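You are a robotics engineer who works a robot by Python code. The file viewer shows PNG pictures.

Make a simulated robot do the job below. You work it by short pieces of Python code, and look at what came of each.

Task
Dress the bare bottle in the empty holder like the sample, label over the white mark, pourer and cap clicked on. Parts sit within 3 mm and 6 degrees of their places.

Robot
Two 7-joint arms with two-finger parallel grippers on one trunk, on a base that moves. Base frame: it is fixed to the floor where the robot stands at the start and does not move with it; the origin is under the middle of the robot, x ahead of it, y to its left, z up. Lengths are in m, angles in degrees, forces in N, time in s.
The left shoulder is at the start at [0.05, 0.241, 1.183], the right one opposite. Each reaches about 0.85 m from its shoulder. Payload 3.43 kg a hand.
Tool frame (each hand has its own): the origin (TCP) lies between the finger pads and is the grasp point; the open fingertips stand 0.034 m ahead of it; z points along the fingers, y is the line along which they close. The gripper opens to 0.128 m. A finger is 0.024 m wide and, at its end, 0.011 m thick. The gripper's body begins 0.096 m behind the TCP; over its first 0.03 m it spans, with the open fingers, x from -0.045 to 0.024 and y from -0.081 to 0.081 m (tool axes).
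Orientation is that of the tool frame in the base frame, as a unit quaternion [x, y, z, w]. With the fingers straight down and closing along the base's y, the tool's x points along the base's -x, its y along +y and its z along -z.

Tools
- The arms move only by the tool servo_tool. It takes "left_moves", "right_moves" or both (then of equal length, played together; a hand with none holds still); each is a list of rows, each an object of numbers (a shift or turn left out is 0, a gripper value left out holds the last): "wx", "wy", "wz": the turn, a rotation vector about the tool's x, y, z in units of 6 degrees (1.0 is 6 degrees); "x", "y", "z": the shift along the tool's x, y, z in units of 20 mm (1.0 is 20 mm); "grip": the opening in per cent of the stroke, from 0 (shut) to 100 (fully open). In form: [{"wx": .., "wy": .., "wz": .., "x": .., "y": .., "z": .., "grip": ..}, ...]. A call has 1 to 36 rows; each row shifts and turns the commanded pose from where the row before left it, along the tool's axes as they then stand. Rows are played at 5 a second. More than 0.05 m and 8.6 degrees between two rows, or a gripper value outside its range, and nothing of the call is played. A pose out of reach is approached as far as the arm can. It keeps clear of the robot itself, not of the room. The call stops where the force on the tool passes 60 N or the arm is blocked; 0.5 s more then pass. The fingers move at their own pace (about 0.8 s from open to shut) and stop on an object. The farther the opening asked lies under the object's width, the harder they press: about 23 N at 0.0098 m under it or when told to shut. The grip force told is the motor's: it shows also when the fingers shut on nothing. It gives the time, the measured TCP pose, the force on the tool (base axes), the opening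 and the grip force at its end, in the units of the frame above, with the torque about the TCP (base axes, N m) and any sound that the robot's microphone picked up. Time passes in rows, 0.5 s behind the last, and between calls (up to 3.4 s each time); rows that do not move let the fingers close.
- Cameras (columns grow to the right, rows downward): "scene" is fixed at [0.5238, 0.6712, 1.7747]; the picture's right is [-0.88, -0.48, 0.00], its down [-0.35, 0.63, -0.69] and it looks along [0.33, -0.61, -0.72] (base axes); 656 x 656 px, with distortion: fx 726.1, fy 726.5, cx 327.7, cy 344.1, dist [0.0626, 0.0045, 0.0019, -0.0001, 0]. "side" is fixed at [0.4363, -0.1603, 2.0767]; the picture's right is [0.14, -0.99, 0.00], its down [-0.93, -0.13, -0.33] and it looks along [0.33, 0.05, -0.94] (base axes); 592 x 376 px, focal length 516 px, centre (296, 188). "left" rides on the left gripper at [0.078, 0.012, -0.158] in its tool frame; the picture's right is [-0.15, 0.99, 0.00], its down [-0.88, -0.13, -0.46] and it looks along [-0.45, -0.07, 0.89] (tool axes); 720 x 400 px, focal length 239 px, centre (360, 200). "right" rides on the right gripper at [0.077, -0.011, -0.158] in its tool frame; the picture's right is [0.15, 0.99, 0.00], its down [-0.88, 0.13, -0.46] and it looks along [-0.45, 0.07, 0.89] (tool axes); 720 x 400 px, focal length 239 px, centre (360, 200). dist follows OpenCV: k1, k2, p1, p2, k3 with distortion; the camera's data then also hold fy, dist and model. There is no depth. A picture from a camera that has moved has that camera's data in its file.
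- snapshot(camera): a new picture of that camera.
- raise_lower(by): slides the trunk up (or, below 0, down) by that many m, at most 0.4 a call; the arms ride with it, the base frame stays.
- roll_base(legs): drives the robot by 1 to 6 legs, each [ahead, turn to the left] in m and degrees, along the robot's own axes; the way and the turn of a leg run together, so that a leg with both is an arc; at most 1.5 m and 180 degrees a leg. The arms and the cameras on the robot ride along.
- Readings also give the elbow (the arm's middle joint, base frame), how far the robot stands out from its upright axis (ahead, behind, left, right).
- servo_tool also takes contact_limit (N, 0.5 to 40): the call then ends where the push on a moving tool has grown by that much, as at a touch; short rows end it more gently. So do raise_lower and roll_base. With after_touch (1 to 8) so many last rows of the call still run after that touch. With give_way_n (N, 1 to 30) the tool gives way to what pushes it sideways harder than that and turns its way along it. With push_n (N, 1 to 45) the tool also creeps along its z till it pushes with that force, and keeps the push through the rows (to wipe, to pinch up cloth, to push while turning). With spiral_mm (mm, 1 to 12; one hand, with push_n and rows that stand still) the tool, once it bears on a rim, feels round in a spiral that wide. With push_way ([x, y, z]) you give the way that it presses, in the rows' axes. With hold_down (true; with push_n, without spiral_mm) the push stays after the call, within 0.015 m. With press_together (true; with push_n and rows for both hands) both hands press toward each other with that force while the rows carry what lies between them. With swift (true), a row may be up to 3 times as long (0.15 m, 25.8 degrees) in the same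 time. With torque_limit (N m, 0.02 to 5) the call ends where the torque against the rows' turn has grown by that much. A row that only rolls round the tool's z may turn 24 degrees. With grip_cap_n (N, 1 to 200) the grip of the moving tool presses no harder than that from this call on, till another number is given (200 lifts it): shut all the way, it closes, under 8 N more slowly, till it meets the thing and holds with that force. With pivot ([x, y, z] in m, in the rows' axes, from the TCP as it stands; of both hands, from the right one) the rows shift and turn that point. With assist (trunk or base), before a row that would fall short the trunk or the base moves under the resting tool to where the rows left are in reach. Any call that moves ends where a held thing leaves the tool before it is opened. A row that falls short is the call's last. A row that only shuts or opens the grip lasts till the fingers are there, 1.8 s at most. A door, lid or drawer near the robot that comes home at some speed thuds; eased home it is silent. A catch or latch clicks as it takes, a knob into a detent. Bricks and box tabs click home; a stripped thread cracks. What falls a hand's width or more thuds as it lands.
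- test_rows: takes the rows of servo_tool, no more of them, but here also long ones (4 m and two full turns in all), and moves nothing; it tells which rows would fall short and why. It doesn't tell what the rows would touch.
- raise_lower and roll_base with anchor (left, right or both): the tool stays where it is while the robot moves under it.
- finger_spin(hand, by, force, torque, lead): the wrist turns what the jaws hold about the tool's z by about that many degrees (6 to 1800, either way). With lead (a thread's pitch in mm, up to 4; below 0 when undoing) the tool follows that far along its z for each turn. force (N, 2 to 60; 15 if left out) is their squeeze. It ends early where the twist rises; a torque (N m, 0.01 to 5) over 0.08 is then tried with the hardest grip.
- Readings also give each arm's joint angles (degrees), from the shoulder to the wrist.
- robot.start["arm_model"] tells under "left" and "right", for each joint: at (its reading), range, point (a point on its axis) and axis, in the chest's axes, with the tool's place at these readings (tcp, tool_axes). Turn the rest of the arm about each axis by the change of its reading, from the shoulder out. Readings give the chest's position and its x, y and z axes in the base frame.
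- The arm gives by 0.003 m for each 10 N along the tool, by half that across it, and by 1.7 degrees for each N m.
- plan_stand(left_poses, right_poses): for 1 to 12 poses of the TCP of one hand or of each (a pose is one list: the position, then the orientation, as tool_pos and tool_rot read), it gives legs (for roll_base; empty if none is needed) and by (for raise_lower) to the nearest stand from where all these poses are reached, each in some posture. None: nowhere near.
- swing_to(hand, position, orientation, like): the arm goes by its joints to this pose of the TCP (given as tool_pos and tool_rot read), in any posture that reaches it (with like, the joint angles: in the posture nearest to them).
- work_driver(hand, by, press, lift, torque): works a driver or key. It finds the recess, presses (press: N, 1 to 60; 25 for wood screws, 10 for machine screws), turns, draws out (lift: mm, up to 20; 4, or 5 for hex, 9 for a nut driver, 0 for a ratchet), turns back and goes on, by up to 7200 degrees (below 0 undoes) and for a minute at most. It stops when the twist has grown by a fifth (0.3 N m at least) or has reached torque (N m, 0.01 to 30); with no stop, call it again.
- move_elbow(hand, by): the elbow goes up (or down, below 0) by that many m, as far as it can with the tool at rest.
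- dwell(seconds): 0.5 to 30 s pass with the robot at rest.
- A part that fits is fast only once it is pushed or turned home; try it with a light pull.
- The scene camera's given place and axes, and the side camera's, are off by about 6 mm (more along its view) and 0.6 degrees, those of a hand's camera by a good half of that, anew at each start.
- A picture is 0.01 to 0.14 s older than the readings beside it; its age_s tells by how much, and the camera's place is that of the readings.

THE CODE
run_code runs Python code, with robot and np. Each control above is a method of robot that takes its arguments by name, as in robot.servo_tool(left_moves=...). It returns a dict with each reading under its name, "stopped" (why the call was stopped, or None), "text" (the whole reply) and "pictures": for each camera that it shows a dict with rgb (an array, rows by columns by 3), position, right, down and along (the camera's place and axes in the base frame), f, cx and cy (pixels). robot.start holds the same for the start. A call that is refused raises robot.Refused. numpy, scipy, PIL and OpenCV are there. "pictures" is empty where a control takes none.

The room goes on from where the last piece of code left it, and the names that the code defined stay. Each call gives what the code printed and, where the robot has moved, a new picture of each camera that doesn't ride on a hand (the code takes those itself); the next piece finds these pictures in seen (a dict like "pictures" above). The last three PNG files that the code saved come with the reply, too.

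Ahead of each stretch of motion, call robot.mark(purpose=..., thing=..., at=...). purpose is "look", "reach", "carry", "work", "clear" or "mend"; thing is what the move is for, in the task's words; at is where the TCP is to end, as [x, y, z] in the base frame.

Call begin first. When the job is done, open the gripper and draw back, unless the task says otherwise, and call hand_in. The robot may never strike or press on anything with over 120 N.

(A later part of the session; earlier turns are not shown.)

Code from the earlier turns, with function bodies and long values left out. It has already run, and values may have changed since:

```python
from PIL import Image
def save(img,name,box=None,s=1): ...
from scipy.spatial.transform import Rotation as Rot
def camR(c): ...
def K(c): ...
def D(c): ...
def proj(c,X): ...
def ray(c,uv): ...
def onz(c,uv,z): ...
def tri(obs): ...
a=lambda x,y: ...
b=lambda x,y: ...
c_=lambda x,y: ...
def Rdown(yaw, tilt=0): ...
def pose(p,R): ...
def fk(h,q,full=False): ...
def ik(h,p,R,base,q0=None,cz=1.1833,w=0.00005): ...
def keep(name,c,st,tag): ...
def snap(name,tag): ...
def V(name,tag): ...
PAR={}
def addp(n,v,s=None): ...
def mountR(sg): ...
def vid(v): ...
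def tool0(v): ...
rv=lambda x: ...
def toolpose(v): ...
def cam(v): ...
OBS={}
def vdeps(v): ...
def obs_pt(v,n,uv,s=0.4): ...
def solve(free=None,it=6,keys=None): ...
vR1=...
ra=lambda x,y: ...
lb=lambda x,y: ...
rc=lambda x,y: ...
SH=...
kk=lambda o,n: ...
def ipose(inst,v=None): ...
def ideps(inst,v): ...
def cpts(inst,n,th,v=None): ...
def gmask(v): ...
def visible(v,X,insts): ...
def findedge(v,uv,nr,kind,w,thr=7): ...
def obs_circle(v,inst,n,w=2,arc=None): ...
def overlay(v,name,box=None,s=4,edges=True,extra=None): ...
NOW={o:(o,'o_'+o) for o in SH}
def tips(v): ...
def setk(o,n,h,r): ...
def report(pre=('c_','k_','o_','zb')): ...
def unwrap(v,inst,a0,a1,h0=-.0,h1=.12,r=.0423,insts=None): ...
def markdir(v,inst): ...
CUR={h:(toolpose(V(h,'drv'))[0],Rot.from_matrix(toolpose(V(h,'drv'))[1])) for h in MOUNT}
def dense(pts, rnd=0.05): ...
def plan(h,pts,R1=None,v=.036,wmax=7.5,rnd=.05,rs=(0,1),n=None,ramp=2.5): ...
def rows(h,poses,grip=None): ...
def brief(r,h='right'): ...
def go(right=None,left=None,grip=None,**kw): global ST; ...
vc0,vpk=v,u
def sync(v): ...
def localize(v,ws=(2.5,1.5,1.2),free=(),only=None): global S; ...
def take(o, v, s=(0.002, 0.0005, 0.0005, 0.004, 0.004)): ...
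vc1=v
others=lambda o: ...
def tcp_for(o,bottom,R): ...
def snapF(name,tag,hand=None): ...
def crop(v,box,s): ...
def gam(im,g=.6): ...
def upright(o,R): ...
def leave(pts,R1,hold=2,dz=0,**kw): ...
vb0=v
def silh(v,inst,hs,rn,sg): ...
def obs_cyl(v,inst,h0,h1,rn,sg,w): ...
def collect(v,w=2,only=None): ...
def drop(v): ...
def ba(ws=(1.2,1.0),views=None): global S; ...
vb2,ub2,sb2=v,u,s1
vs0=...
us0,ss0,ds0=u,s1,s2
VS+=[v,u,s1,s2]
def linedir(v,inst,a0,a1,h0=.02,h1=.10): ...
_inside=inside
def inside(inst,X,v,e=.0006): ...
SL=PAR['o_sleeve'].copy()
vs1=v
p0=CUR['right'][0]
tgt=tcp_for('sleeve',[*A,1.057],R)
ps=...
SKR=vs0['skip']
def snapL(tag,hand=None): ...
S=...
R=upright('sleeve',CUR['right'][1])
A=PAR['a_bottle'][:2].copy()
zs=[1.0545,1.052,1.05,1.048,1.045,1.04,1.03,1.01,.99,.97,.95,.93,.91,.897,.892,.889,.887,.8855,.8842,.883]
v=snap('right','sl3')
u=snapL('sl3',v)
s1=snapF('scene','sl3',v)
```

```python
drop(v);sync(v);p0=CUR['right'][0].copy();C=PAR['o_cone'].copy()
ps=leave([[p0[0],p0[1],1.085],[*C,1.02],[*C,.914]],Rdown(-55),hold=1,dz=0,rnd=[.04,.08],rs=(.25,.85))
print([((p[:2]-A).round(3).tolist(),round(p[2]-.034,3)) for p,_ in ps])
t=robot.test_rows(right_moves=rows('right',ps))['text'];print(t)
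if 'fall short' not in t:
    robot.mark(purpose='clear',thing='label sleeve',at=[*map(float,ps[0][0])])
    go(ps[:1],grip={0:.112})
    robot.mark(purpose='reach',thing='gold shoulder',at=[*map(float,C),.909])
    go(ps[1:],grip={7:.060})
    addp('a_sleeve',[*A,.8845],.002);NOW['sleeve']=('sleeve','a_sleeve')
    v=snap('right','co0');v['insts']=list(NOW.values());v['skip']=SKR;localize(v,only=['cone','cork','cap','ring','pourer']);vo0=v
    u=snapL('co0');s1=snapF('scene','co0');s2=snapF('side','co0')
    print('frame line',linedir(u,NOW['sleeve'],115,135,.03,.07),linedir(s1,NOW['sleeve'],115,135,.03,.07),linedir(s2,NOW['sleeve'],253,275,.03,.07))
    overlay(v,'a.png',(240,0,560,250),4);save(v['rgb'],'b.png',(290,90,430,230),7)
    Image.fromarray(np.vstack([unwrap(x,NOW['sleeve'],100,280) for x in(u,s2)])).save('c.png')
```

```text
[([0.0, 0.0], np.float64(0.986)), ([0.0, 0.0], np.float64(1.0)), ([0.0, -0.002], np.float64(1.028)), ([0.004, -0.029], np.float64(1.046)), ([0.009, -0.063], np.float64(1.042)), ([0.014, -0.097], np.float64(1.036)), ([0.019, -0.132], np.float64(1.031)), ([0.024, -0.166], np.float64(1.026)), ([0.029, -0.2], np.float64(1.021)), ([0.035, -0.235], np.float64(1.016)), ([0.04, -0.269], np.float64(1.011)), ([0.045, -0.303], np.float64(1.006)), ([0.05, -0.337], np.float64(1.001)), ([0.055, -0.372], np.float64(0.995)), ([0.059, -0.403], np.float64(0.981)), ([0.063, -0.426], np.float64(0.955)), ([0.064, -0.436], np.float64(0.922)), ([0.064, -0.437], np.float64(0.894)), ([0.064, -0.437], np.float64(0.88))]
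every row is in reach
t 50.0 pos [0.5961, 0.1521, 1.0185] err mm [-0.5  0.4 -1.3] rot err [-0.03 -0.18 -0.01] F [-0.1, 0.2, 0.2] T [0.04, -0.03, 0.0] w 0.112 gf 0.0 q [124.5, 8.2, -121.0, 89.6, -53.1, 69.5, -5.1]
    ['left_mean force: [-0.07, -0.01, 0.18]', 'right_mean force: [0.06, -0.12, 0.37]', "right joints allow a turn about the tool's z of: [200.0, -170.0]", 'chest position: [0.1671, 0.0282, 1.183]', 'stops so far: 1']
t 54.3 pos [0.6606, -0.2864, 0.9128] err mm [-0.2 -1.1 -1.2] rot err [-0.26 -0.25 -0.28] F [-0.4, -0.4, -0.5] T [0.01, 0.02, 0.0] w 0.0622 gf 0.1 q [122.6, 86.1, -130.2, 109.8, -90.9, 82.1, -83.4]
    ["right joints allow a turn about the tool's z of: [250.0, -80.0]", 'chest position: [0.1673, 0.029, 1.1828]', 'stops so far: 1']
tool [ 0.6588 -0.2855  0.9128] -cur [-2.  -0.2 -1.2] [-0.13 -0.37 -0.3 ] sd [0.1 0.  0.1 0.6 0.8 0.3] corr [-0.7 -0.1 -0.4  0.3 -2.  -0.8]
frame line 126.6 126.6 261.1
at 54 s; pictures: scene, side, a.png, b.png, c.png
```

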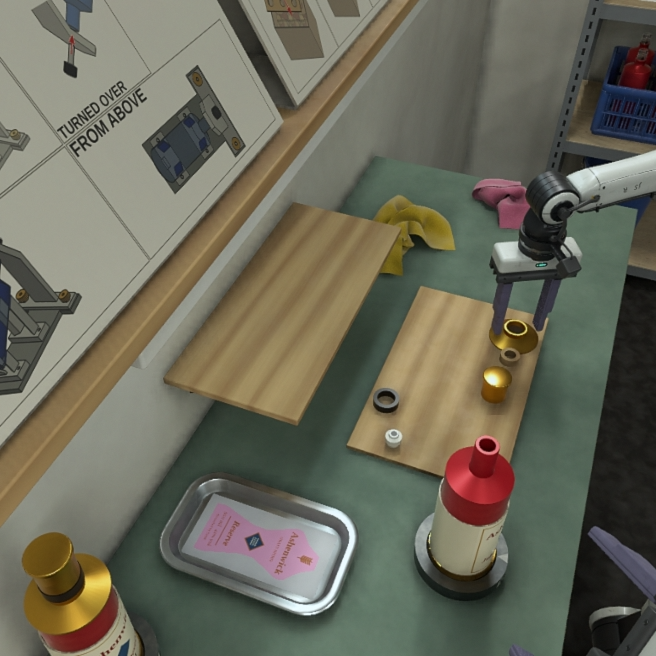

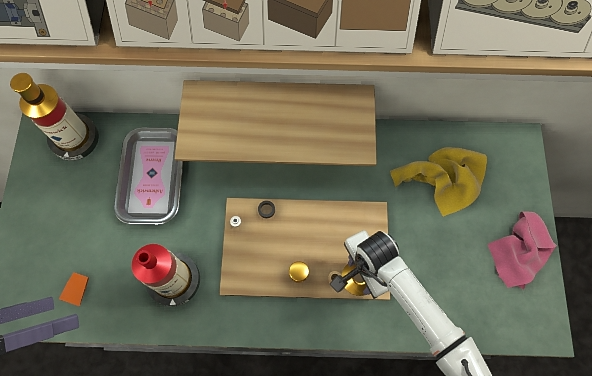

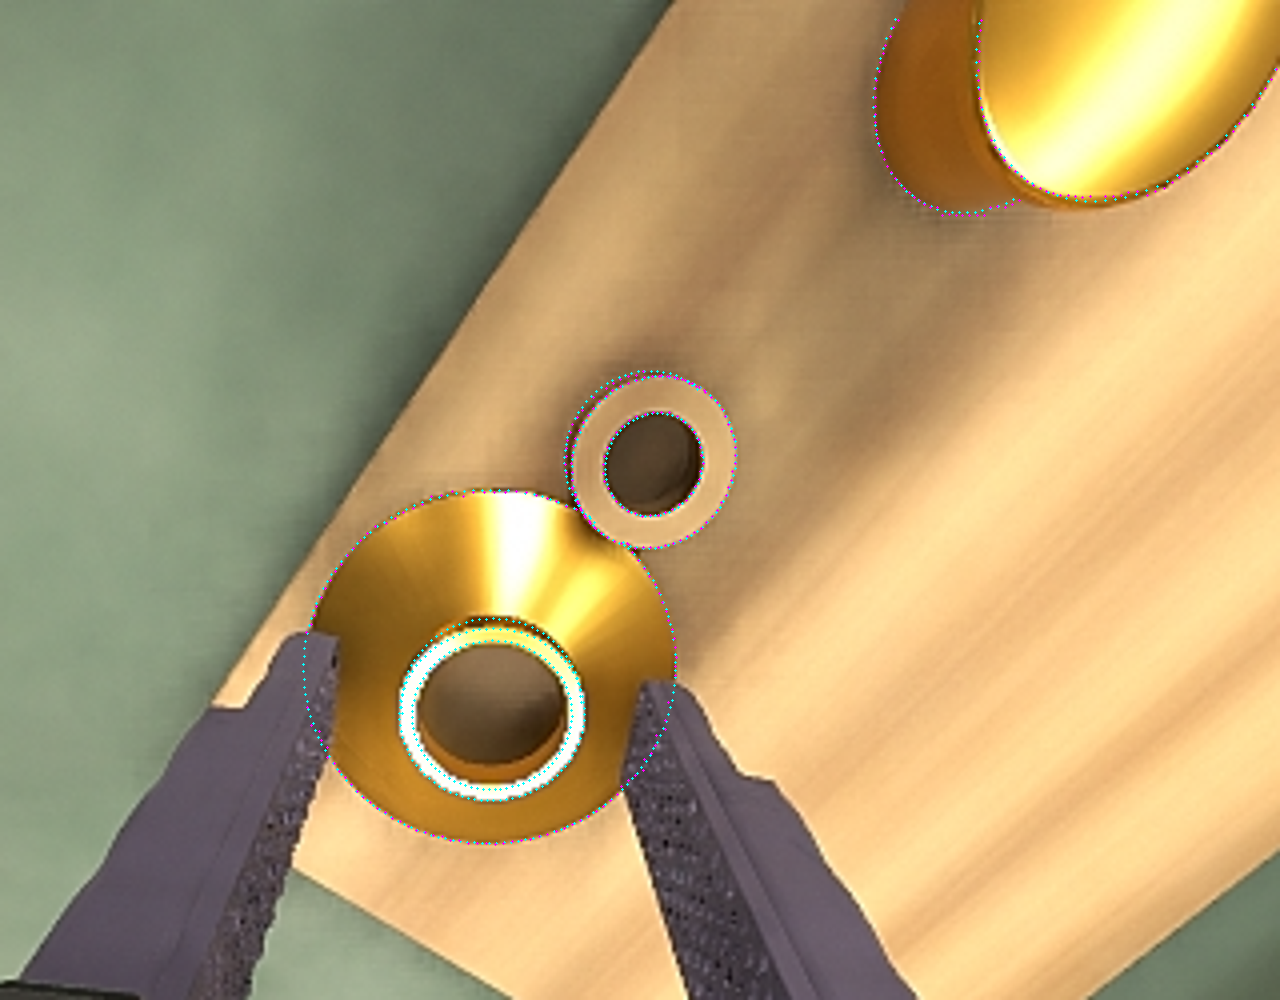

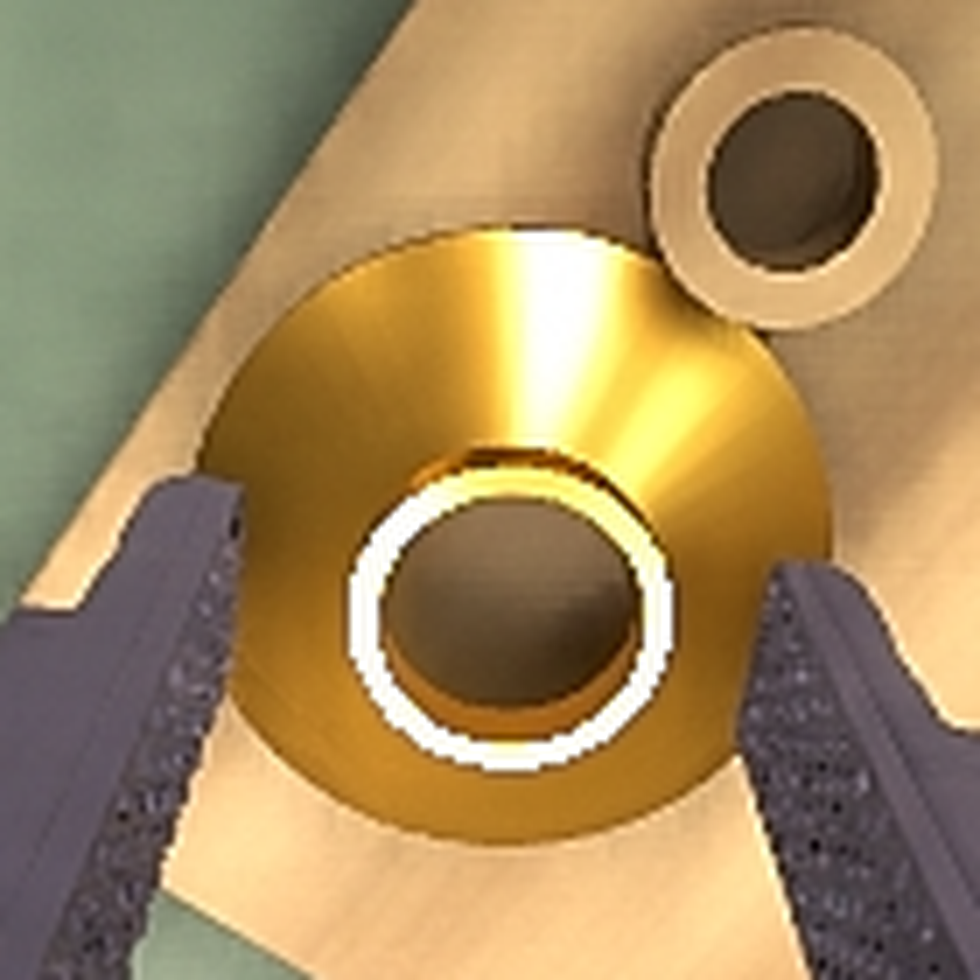

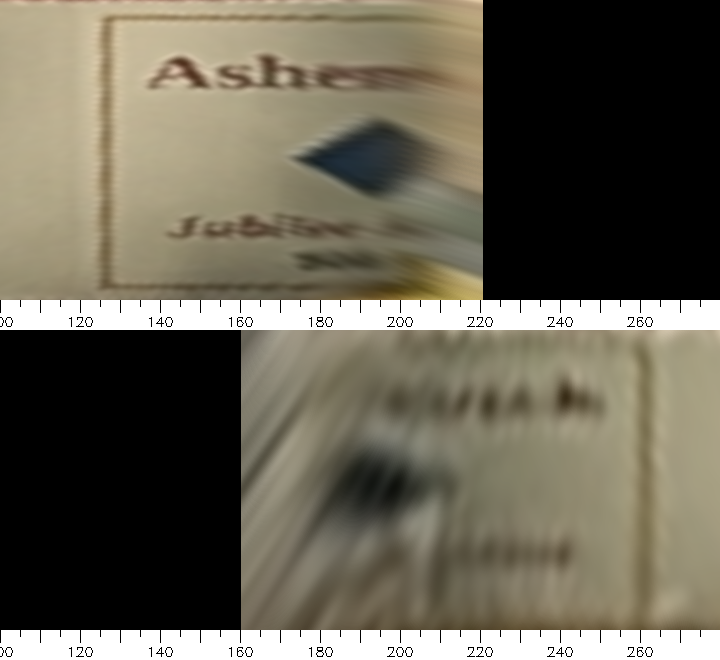

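```python
for n,h,r in[('top',.0214,.0193),('in',.0214,.0158),('inb',.012,.0158),('c0',.0145,.0193)]: SH['cone'][n]=(h,r,'e');setk('cone',n,h,r)
CE=[('cone',n) for n in('top','in','inb','c0')]
s1['skip']=list(SKR);s2['skip']=list(SKR);s1['only']=s2['only']=['bottle','holder','sleeve']
for x in(u,s1,s2): x['skip']+=[('sleeve','mid'),('sleeve','inb')]
VS+=[vo0,u,s1,s2]
for x in VS:
    close=any(x is y for y in(vc0,vc1,vb0,vo0,vs0,vR1))
    x['skip']=[k for k in x.get('skip',[]) if not(close and k[0]=='cone')]+([('cone','mid')] if close else CE)
vb0['skip']+=[('cone','c0'),('cone','inb')];vo0['polys']=[[(324,158),(312,158),(240,245),(300,255),(324,190)]];vo0.pop('gm')
ba((1.5,1.0));report(('c_r','o_cone','o_cork','zb','a_','k_cone','v_right_co0','tip'))
tp,tR=toolpose(vo0);print(tp,tR.T@(np.r_[PAR['o_cone'],PAR['zb']]-tp))
Image.fromarray(np.hstack([overlay(vo0,None,(310,115,420,220),7),overlay(vc0,None,(170,90,280,195),7)])).save('a.png')
```

```text
c_right [-3.7 -2.1  1.8 -6.8  6.6 -0.2] [0.2 0.2 0.3 0.4 0.5 0.6]
zb [859.] [0.3]
k_cone_bot [ 0.  42.9] [0. 0.]
k_cone_c0 [12.6 19.5] [0.2 0.1]
k_cone_top [21.4 19.6] [0.1 0. ]
k_cone_mid [22.1 17.7] [0.2 0.1]
o_cone [ 660.9 -285.3] [0.3 0.3]
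o_cork [ 650.2 -227.5] [0.3 0.2]
tip [11.9 64.7 33.3] [0.1 0.2 0.6]
a_cup [595.  151.6 863.4] [0.3 0.2 0.3]
a_bottle [596.6 151.5 866.4] [0.3 0.2 0.3]
a_sleeve [596.7 151.9 883.7] [0.3 0.2 0.3]
v_right_co0 [-0.5 -0.  -0.2  0.5 -1.  -0.3] [0.2 0.2 0.2 0.7 0.8 0.5]
k_cone_in [21.6 16.3] [0.1 0. ]
[ 0.6589 -0.2855  0.913 ] [-0.0007  0.0016  0.054 ]
at 54 s; pictures: a.png
```

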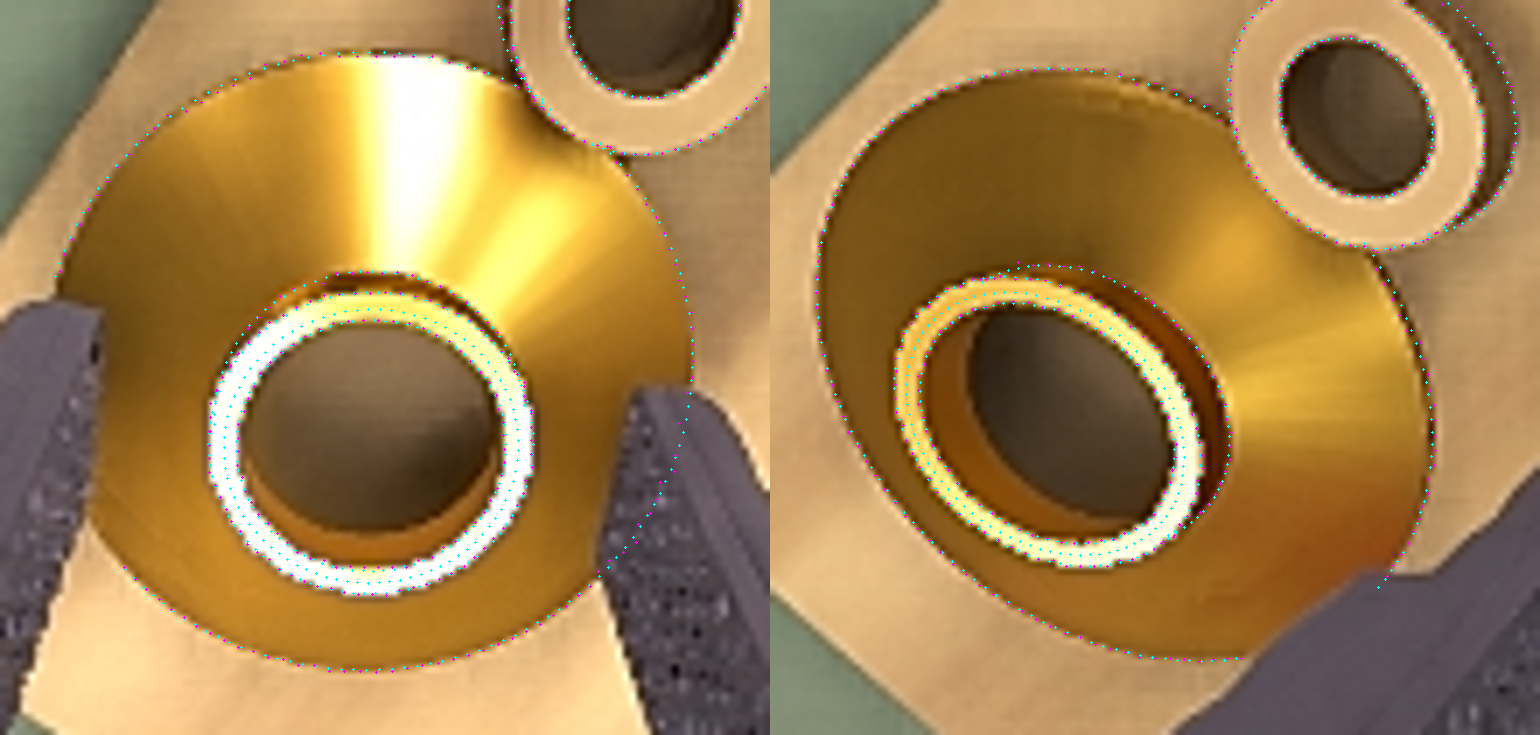

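```python
sync(vo0);C=PAR['o_cone'].copy();R=Rdown(-55);g=np.r_[C,.9068]-R.apply([0,.0008,0])
go([(g+[0,0,.002],R),(g,R),(g,R)],grip={2:0},grip_cap_n=200)
v=snap('right','co1');v['insts']=list(NOW.values());v['skip']=vo0['skip'];localize(v,only=['cone','cork','cap']);vo1=v
take('cone',v);localize(v,(1.5,1.2),['t_cone'],only=['cone','cork','cap']);overlay(v,'a.png',(290,90,430,230),6);drop(v)
sync(v);p0=CUR['right'][0];R=upright('cone',Rdown(-25));A=PAR['a_bottle'][:2].copy();tgt=tcp_for('cone',[*A,1.106],R)
ps=plan('right',[[p0[0]+.001,p0[1]-.005,.99],[p0[0]-.025,p0[1]+.19,1.19],[*tgt[:2],1.195],tgt],R,rnd=[.04,.1,.025],rs=(.15,.8))
print([(round(np.linalg.norm(p[:2]-A),3),round(np.linalg.norm(p[:2]-PAR['o_cap']),3),round(p[2]-.048,3)) for p,_ in ps])
print(robot.test_rows(right_moves=rows('right',ps))['text'])
```

```text
t 55.8 pos [0.663, -0.2867, 0.9076] err mm [ 2.8 -1.   0.8] rot err [-0.04  0.41  0.08] F [0.7, -0.8, 0.2] T [0.01, 0.01, 0.0] w 0.038 gf 22.8 q [121.4, 85.0, -130.5, 108.5, -90.1, 80.8, -84.4]
    ["right joints allow a turn about the tool's z of: [250.0, -80.0]", 'chest position: [0.1673, 0.029, 1.1828]', 'stops so far: 1']
tool [ 0.6613 -0.2854  0.9066] -cur [ 1.   0.4 -0.2] [-0.05  0.55  0.17] sd [0.1 0.  0.1 0.9 1.  0.5] corr [-0.6  0.8 -1.  -0.4  1.1  0.9]
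where it stood, in the tool [ 0.1  0.1 47.6]
tool [ 0.6613 -0.2854  0.9066] -cur [ 1.   0.4 -0.2] [-0.05  0.54  0.19] sd [0.1 0.  0.1 0.9 1.  0.5] corr [-0.6  0.8 -1.  -0.4  0.9  1.2]
t_cone [ -0.2   0.2  47.9 -10.6 -10.5] [0.1 0.  0.2 2.3 2.1]
[(np.float64(0.442), np.float64(0.145), np.float64(0.872)), (np.float64(0.444), np.float64(0.146), np.float64(0.9)), (np.float64(0.441), np.float64(0.143), np.float64(0.934)), (np.float64(0.425), np.float64(0.127), np.float64(0.964)), (np.float64(0.401), np.float64(0.103), np.float64(0.988)), (np.float64(0.377), np.float64(0.079), np.float64(1.013)), (np.float64(0.353), np.float64(0.055), np.float64(1.037)), (np.float64(0.329), np.float64(0.031), np.float64(1.062)), (np.float64(0.304), np.float64(0.008), np.float64(1.086)), (np.float64(0.277), np.float64(0.022), np.float64(1.106)), (np.float64(0.247), np.float64(0.052), np.float64(1.123)), (np.float64(0.215), np.float64(0.084), np.float64(1.135)), (np.float64(0.181), np.float64(0.117), np.float64(1.142)), (np.float64(0.147), np.float64(0.151), np.float64(1.144)), (np.float64(0.113), np.float64(0.186), np.float64(1.145)), (np.float64(0.078), np.float64(0.22), np.float64(1.145)), (np.float64(0.044), np.float64(0.254), np.float64(1.146)), (np.float64(0.01), np.float64(0.288), np.float64(1.144)), (np.float64(0.0), np.float64(0.298), np.float64(1.12)), (np.float64(0.0), np.float64(0.298), np.float64(1.106))]
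every row is in reach
at 56 s; pictures: scene, side, a.png
```

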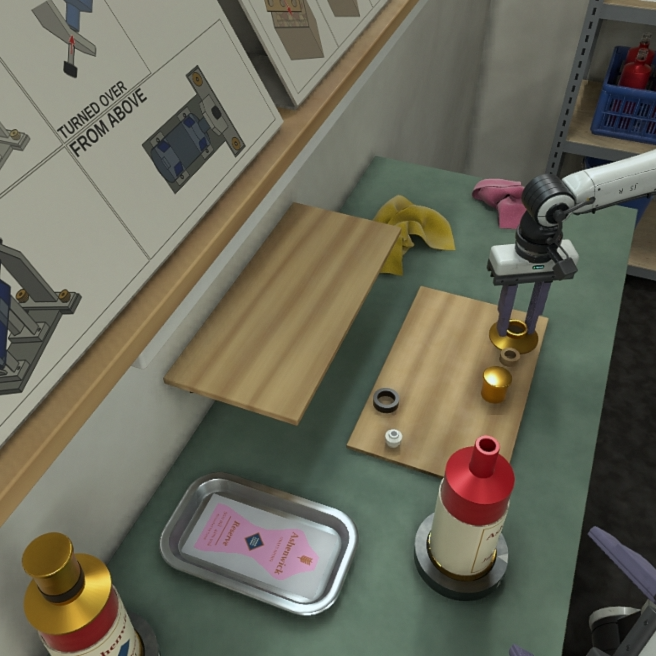

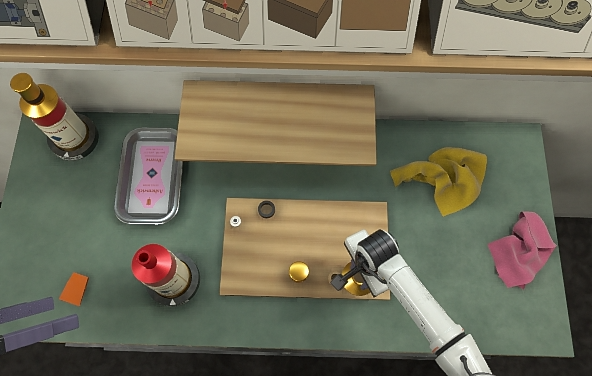

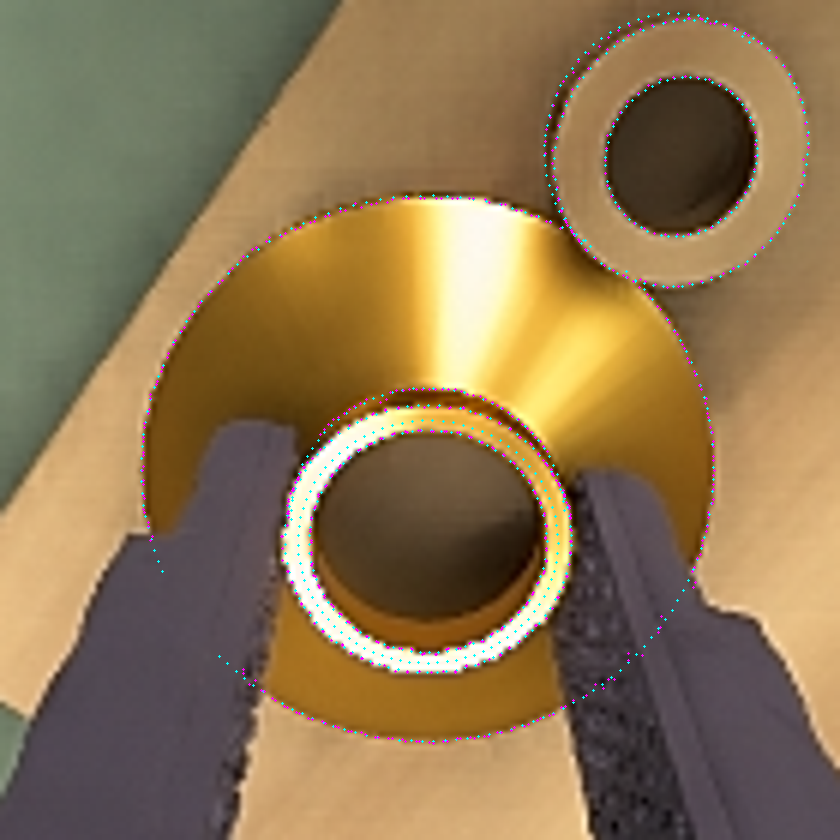

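```python
ps=[(p0+[.0003,-.002,.002],CUR['right'][1]),(ps[0][0]+[0,-.003,0],ps[0][1]),(ps[1][0]+[0,-.002,0],ps[1][1])]+ps[2:]
robot.mark(purpose='carry',thing='gold shoulder',at=[*map(float,tgt[:2]),1.100])
go(ps)
def hover(o,tag,skip=(),lskip=(),ws=(2.5,1.5,1.2),s=[.002,.0005,.001,.01,.03],move=True):
    global S
    n='t_'+o+tag;addp(n,PAR[NOW[o][1]],s);NOW[o]=(o,n)
    v=snap('right',tag);v['insts']=list(NOW.values());v['skip']=list(SKR)+[('sleeve','mid'),('sleeve','inb')]+list(skip)
    u=snapL(tag,v);u['skip']+=[('sleeve','mid'),('sleeve','inb')]+list(lskip)
    s1=snapF('scene',tag,v);s1['skip']=u['skip'];s1['only']=[o]
    for w in ws:
        for x in(v,u,s1): collect(x,w)
        S=solve(free=[vid(v),vid(u),n])
    p,Rm=ipose(NOW[o],v);print(o,'bottom',p,'axis',Rm[:,2],'in tool',PAR[n],'sd',S[n],'\ntool',toolpose(v)[0],PAR[vid(v)],PAR[vid(u)])
    for x in(v,u,s1):
        for k in x.get('ed',{}): OBS.pop(k,None)
    Image.fromarray(np.hstack([crop(v,(290,95,430,235),5.5),overlay(v,None,(290,95,430,235),5.5)])).save('a.png')
    Image.fromarray(np.vstack([np.hstack([crop(u,(285,140,385,240),6),overlay(u,None,(285,140,385,240),6)]),np.hstack([crop(s1,(430,400,550,520),5),overlay(s1,None,(430,400,550,520),5)])])).save('b.png')
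    return v,u,s1
v,u,s1=hover('cone','co2',lskip=CE+[('cone','mid')])
```

```text
t 60.4 pos [0.5989, 0.1513, 1.1556] err mm [ 1.9 -0.3  1.7] rot err [-0.14 -0.12 -0.07] F [0.1, -0.4, -1.0] T [-0.03, 0.03, 0.0] w 0.038 gf 23.2 q [124.3, 10.7, -100.1, 76.6, -55.9, 95.4, -72.3]
    ["right joints allow a turn about the tool's z of: [270.0, -100.0]", 'chest position: [0.1674, 0.029, 1.1832]', 'stops so far: 1']
cone bottom [0.5977 0.1499 1.1089] axis [-0.0001 -0.0075  1.    ] in tool [-0.0001  0.0002  0.0475 -0.0148 -0.007 ] sd [0.0001 0.     0.0002 0.0025 0.0023] 
tool [0.5982 0.1499 1.1564] [-0.0004 -0.0009  0.0011  0.0033 -0.0003 -0.0006] [ 0.0003 -0.0003 -0.0004  0.0002 -0.0004 -0.0002]
at 60 s; pictures: scene, side, a.png, b.png
```

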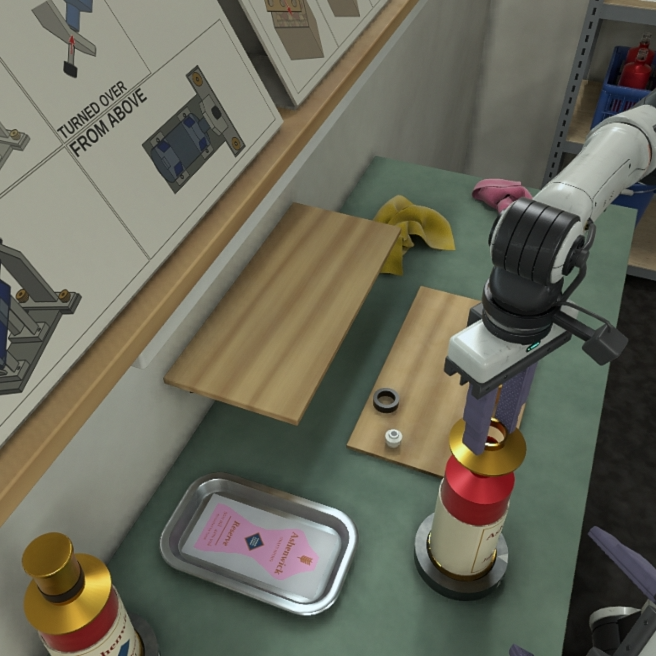

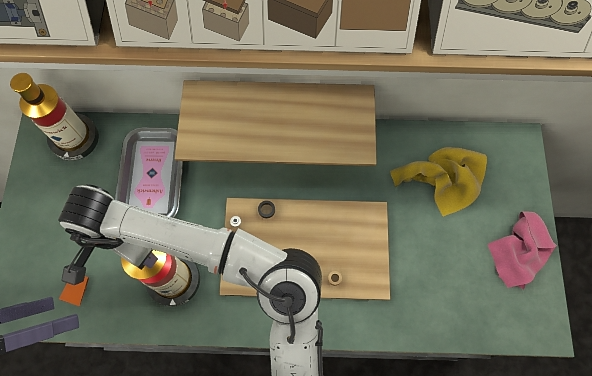

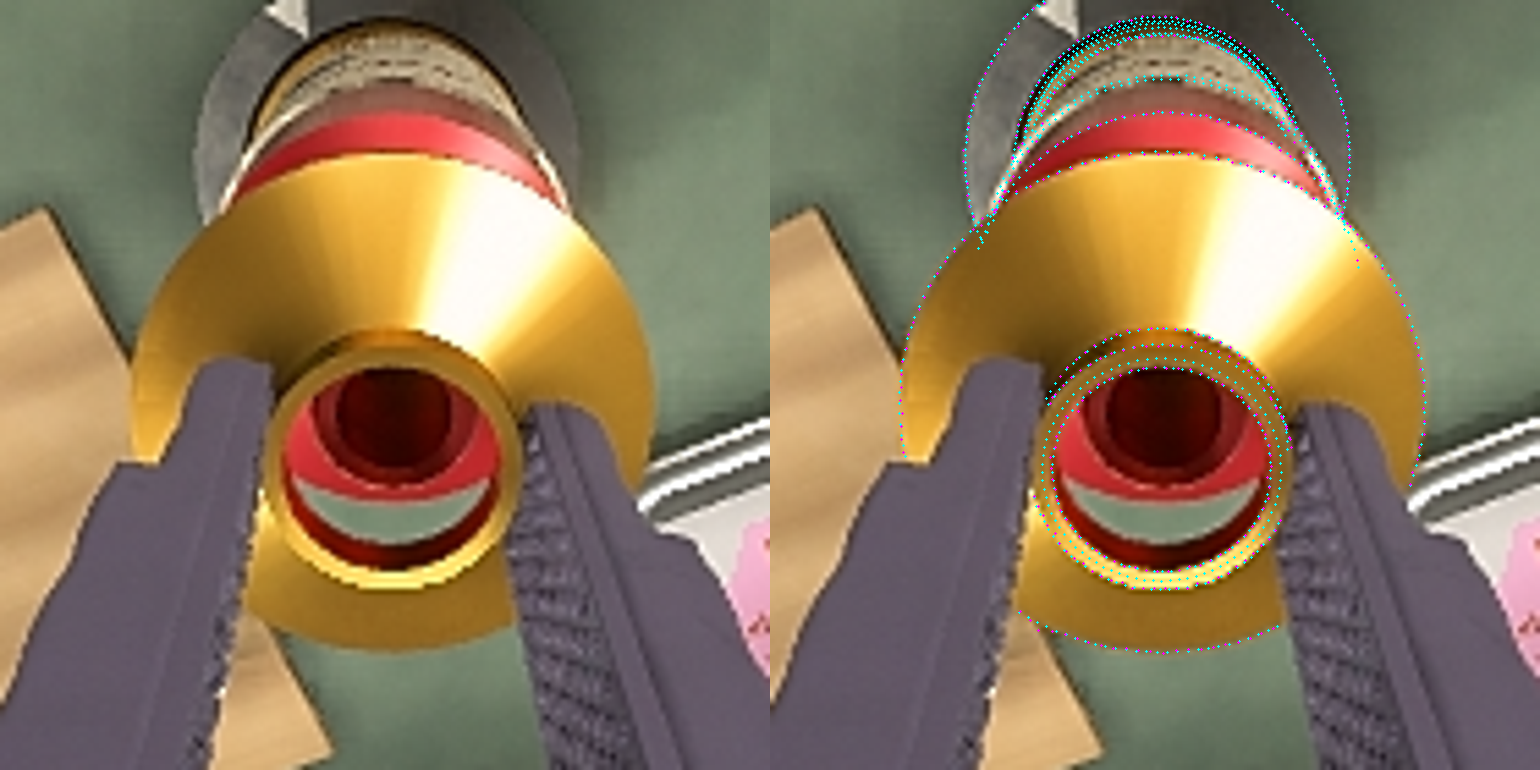

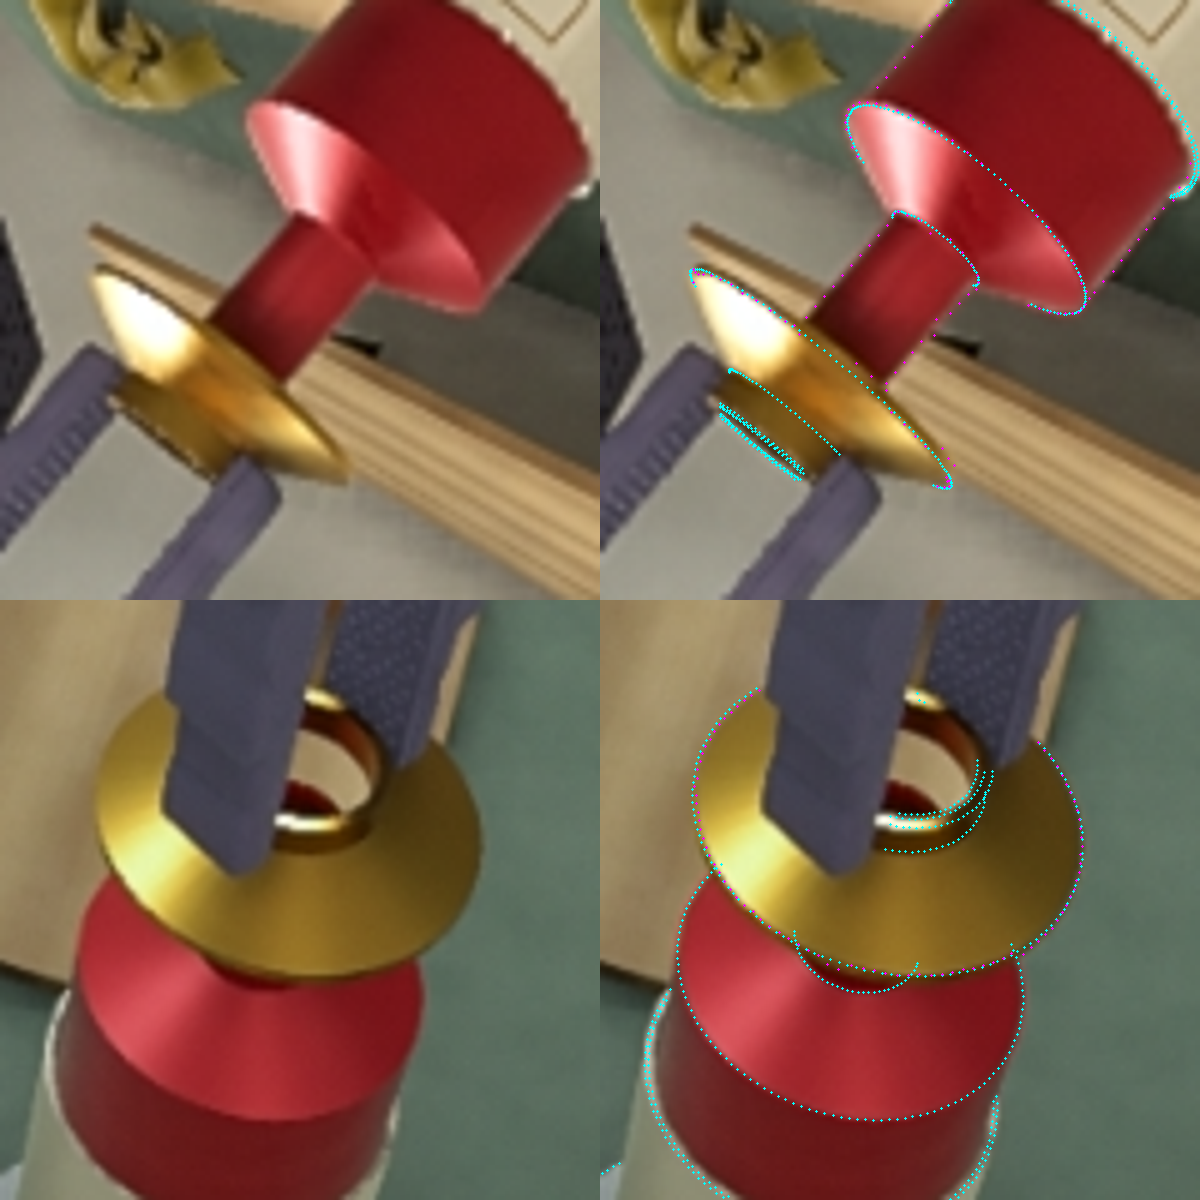

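```python
sync(v);R=upright('cone',CUR['right'][1])
zs=[1.104,1.098,1.085,1.07,1.061,1.058,1.056,1.0545,1.053,1.0515,1.05,1.0485]
go([(tcp_for('cone',[*A,z],R),R) for z in zs],contact_limit=4)
v,u,s1=hover('cone','co3',skip=[('bottle','sh'),('bottle','n0')],lskip=CE+[('cone','mid'),('bottle','sh'),('bottle','n0')])
```

```text
t 64.3 pos [0.597, 0.1521, 1.0987] err mm [-0.1  0.3  2.7] rot err [-0.13 -0.32  0.04] F [0.6, 0.5, 1.4] T [0.02, -0.06, 0.0] w 0.038 gf 23.3 q [119.9, 11.7, -102.3, 83.1, -60.0, 89.2, -68.9]
    ["right joints allow a turn about the tool's z of: [270.0, -110.0]", 'chest position: [0.1673, 0.029, 1.1832]', 'stops so far: 1', "stopped in row 12 (right hand): the force on the tool changed by as much as was asked; the commanded pose now lies on the row's line, as far along as the tool got"]
cone bottom [0.5951 0.1524 1.0525] axis [-0.0145  0.0103  0.9998] in tool [-0.0001  0.      0.0466 -0.0117 -0.0206] sd [0.0001 0.0001 0.0002 0.0026 0.0029] 
tool [0.5955 0.153  1.099 ] [-0.0005  0.0003  0.0002  0.0004  0.0013 -0.0012] [ 0.0002 -0.0002 -0.0003  0.0002 -0.0003 -0.0001]
at 64 s; pictures: scene, side, a.png, b.png
```

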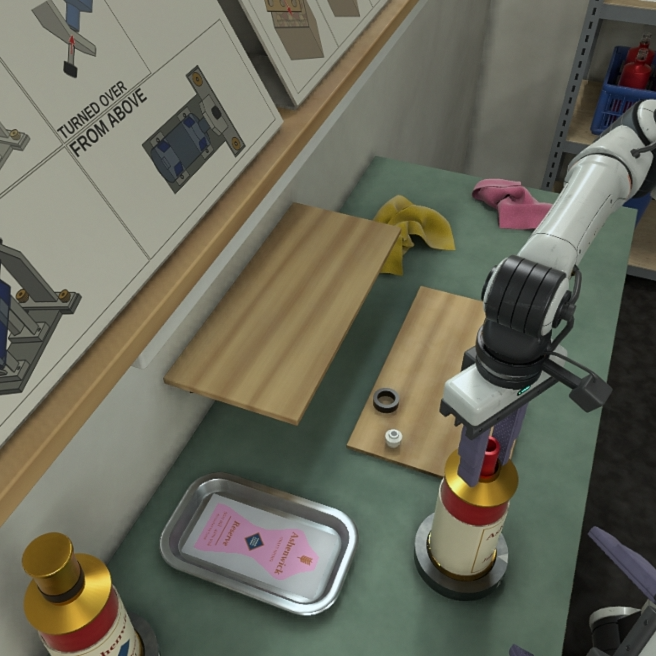

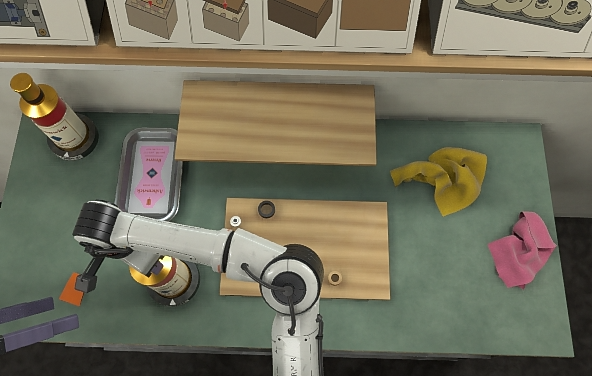

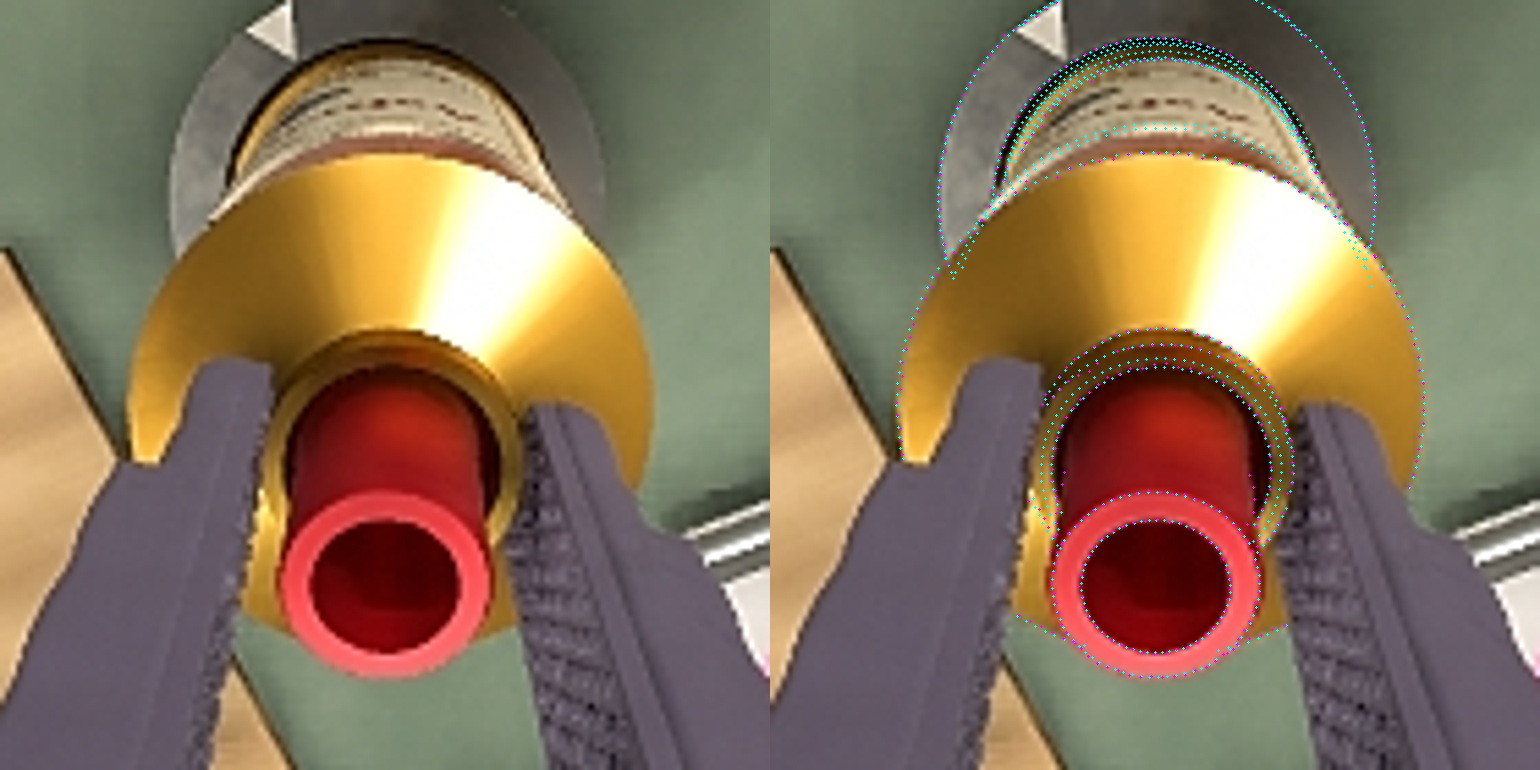

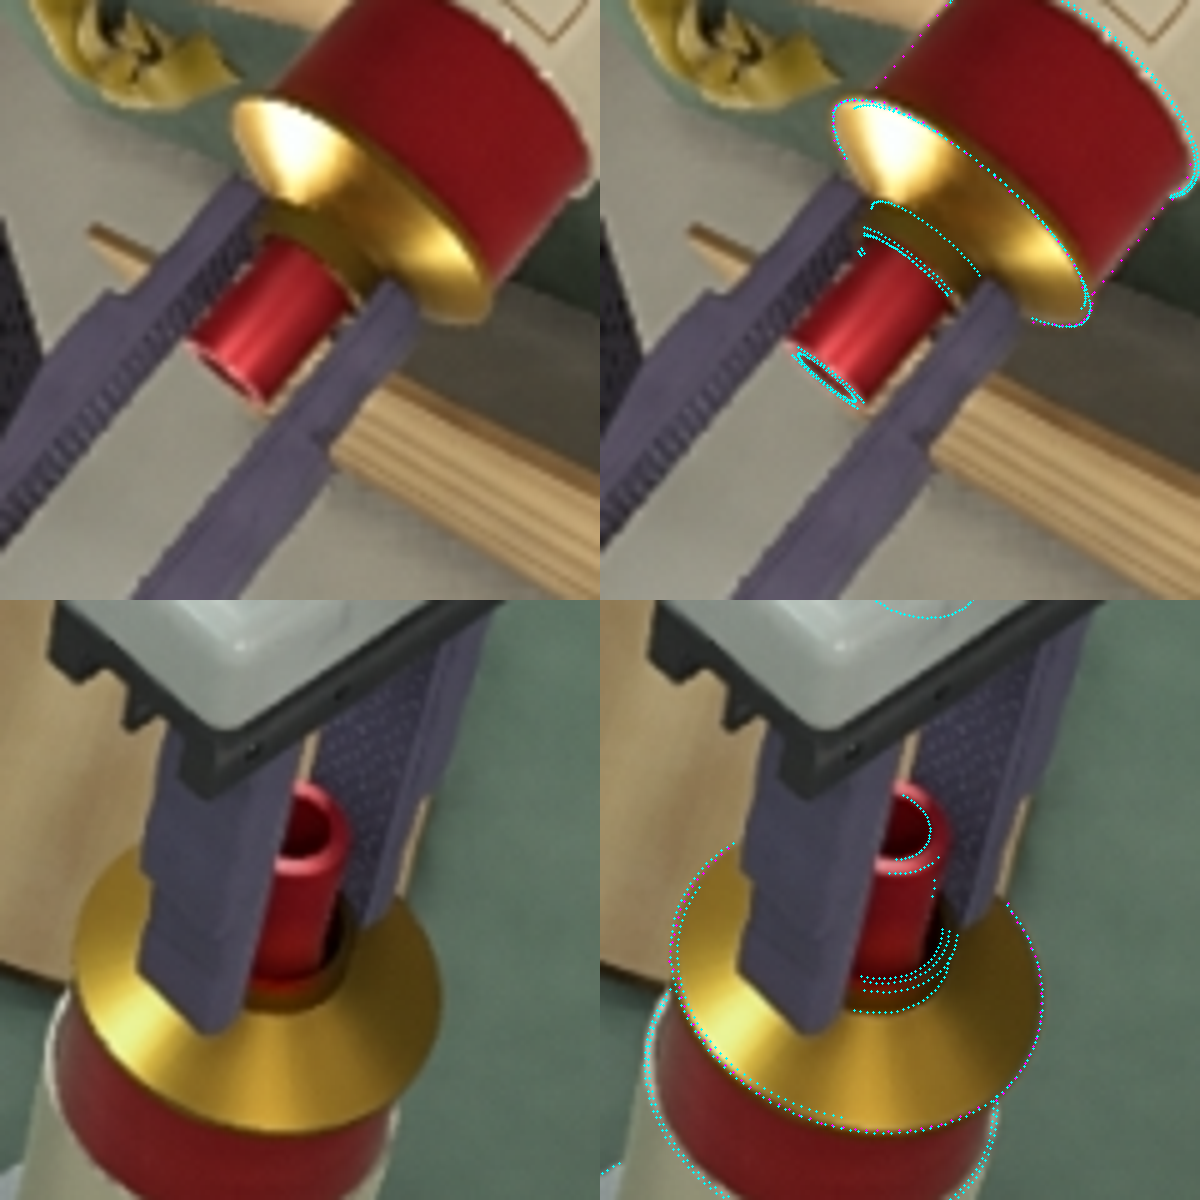

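```python
vo3=v
v,u,s1=hover('cone','co3b',skip=[('bottle','sh'),('bottle','n0')],lskip=CE+[('cone','mid'),('bottle','sh'),('bottle','n0')])
print(v['position'],vo3['position'],v['age_s'],np.abs(v['rgb'].astype(int)-vo3['rgb']).mean())
```

```text
cone bottom [0.5952 0.1524 1.0526] axis [-0.0163  0.0113  0.9998] in tool [-0.0001 -0.      0.0464 -0.0116 -0.0227] sd [0.0001 0.0001 0.0002 0.0026 0.003 ] 
tool [0.5955 0.153  1.099 ] [-0.0005  0.0004  0.0002  0.0004  0.0013 -0.0012] [ 0.0002 -0.0002 -0.0002  0.0002 -0.0003 -0.0002]
[0.5214 0.1778 1.2572] [0.5214 0.1778 1.2572] 0.024 0.8815104166666666
at 64 s; pictures: a.png, b.png
```

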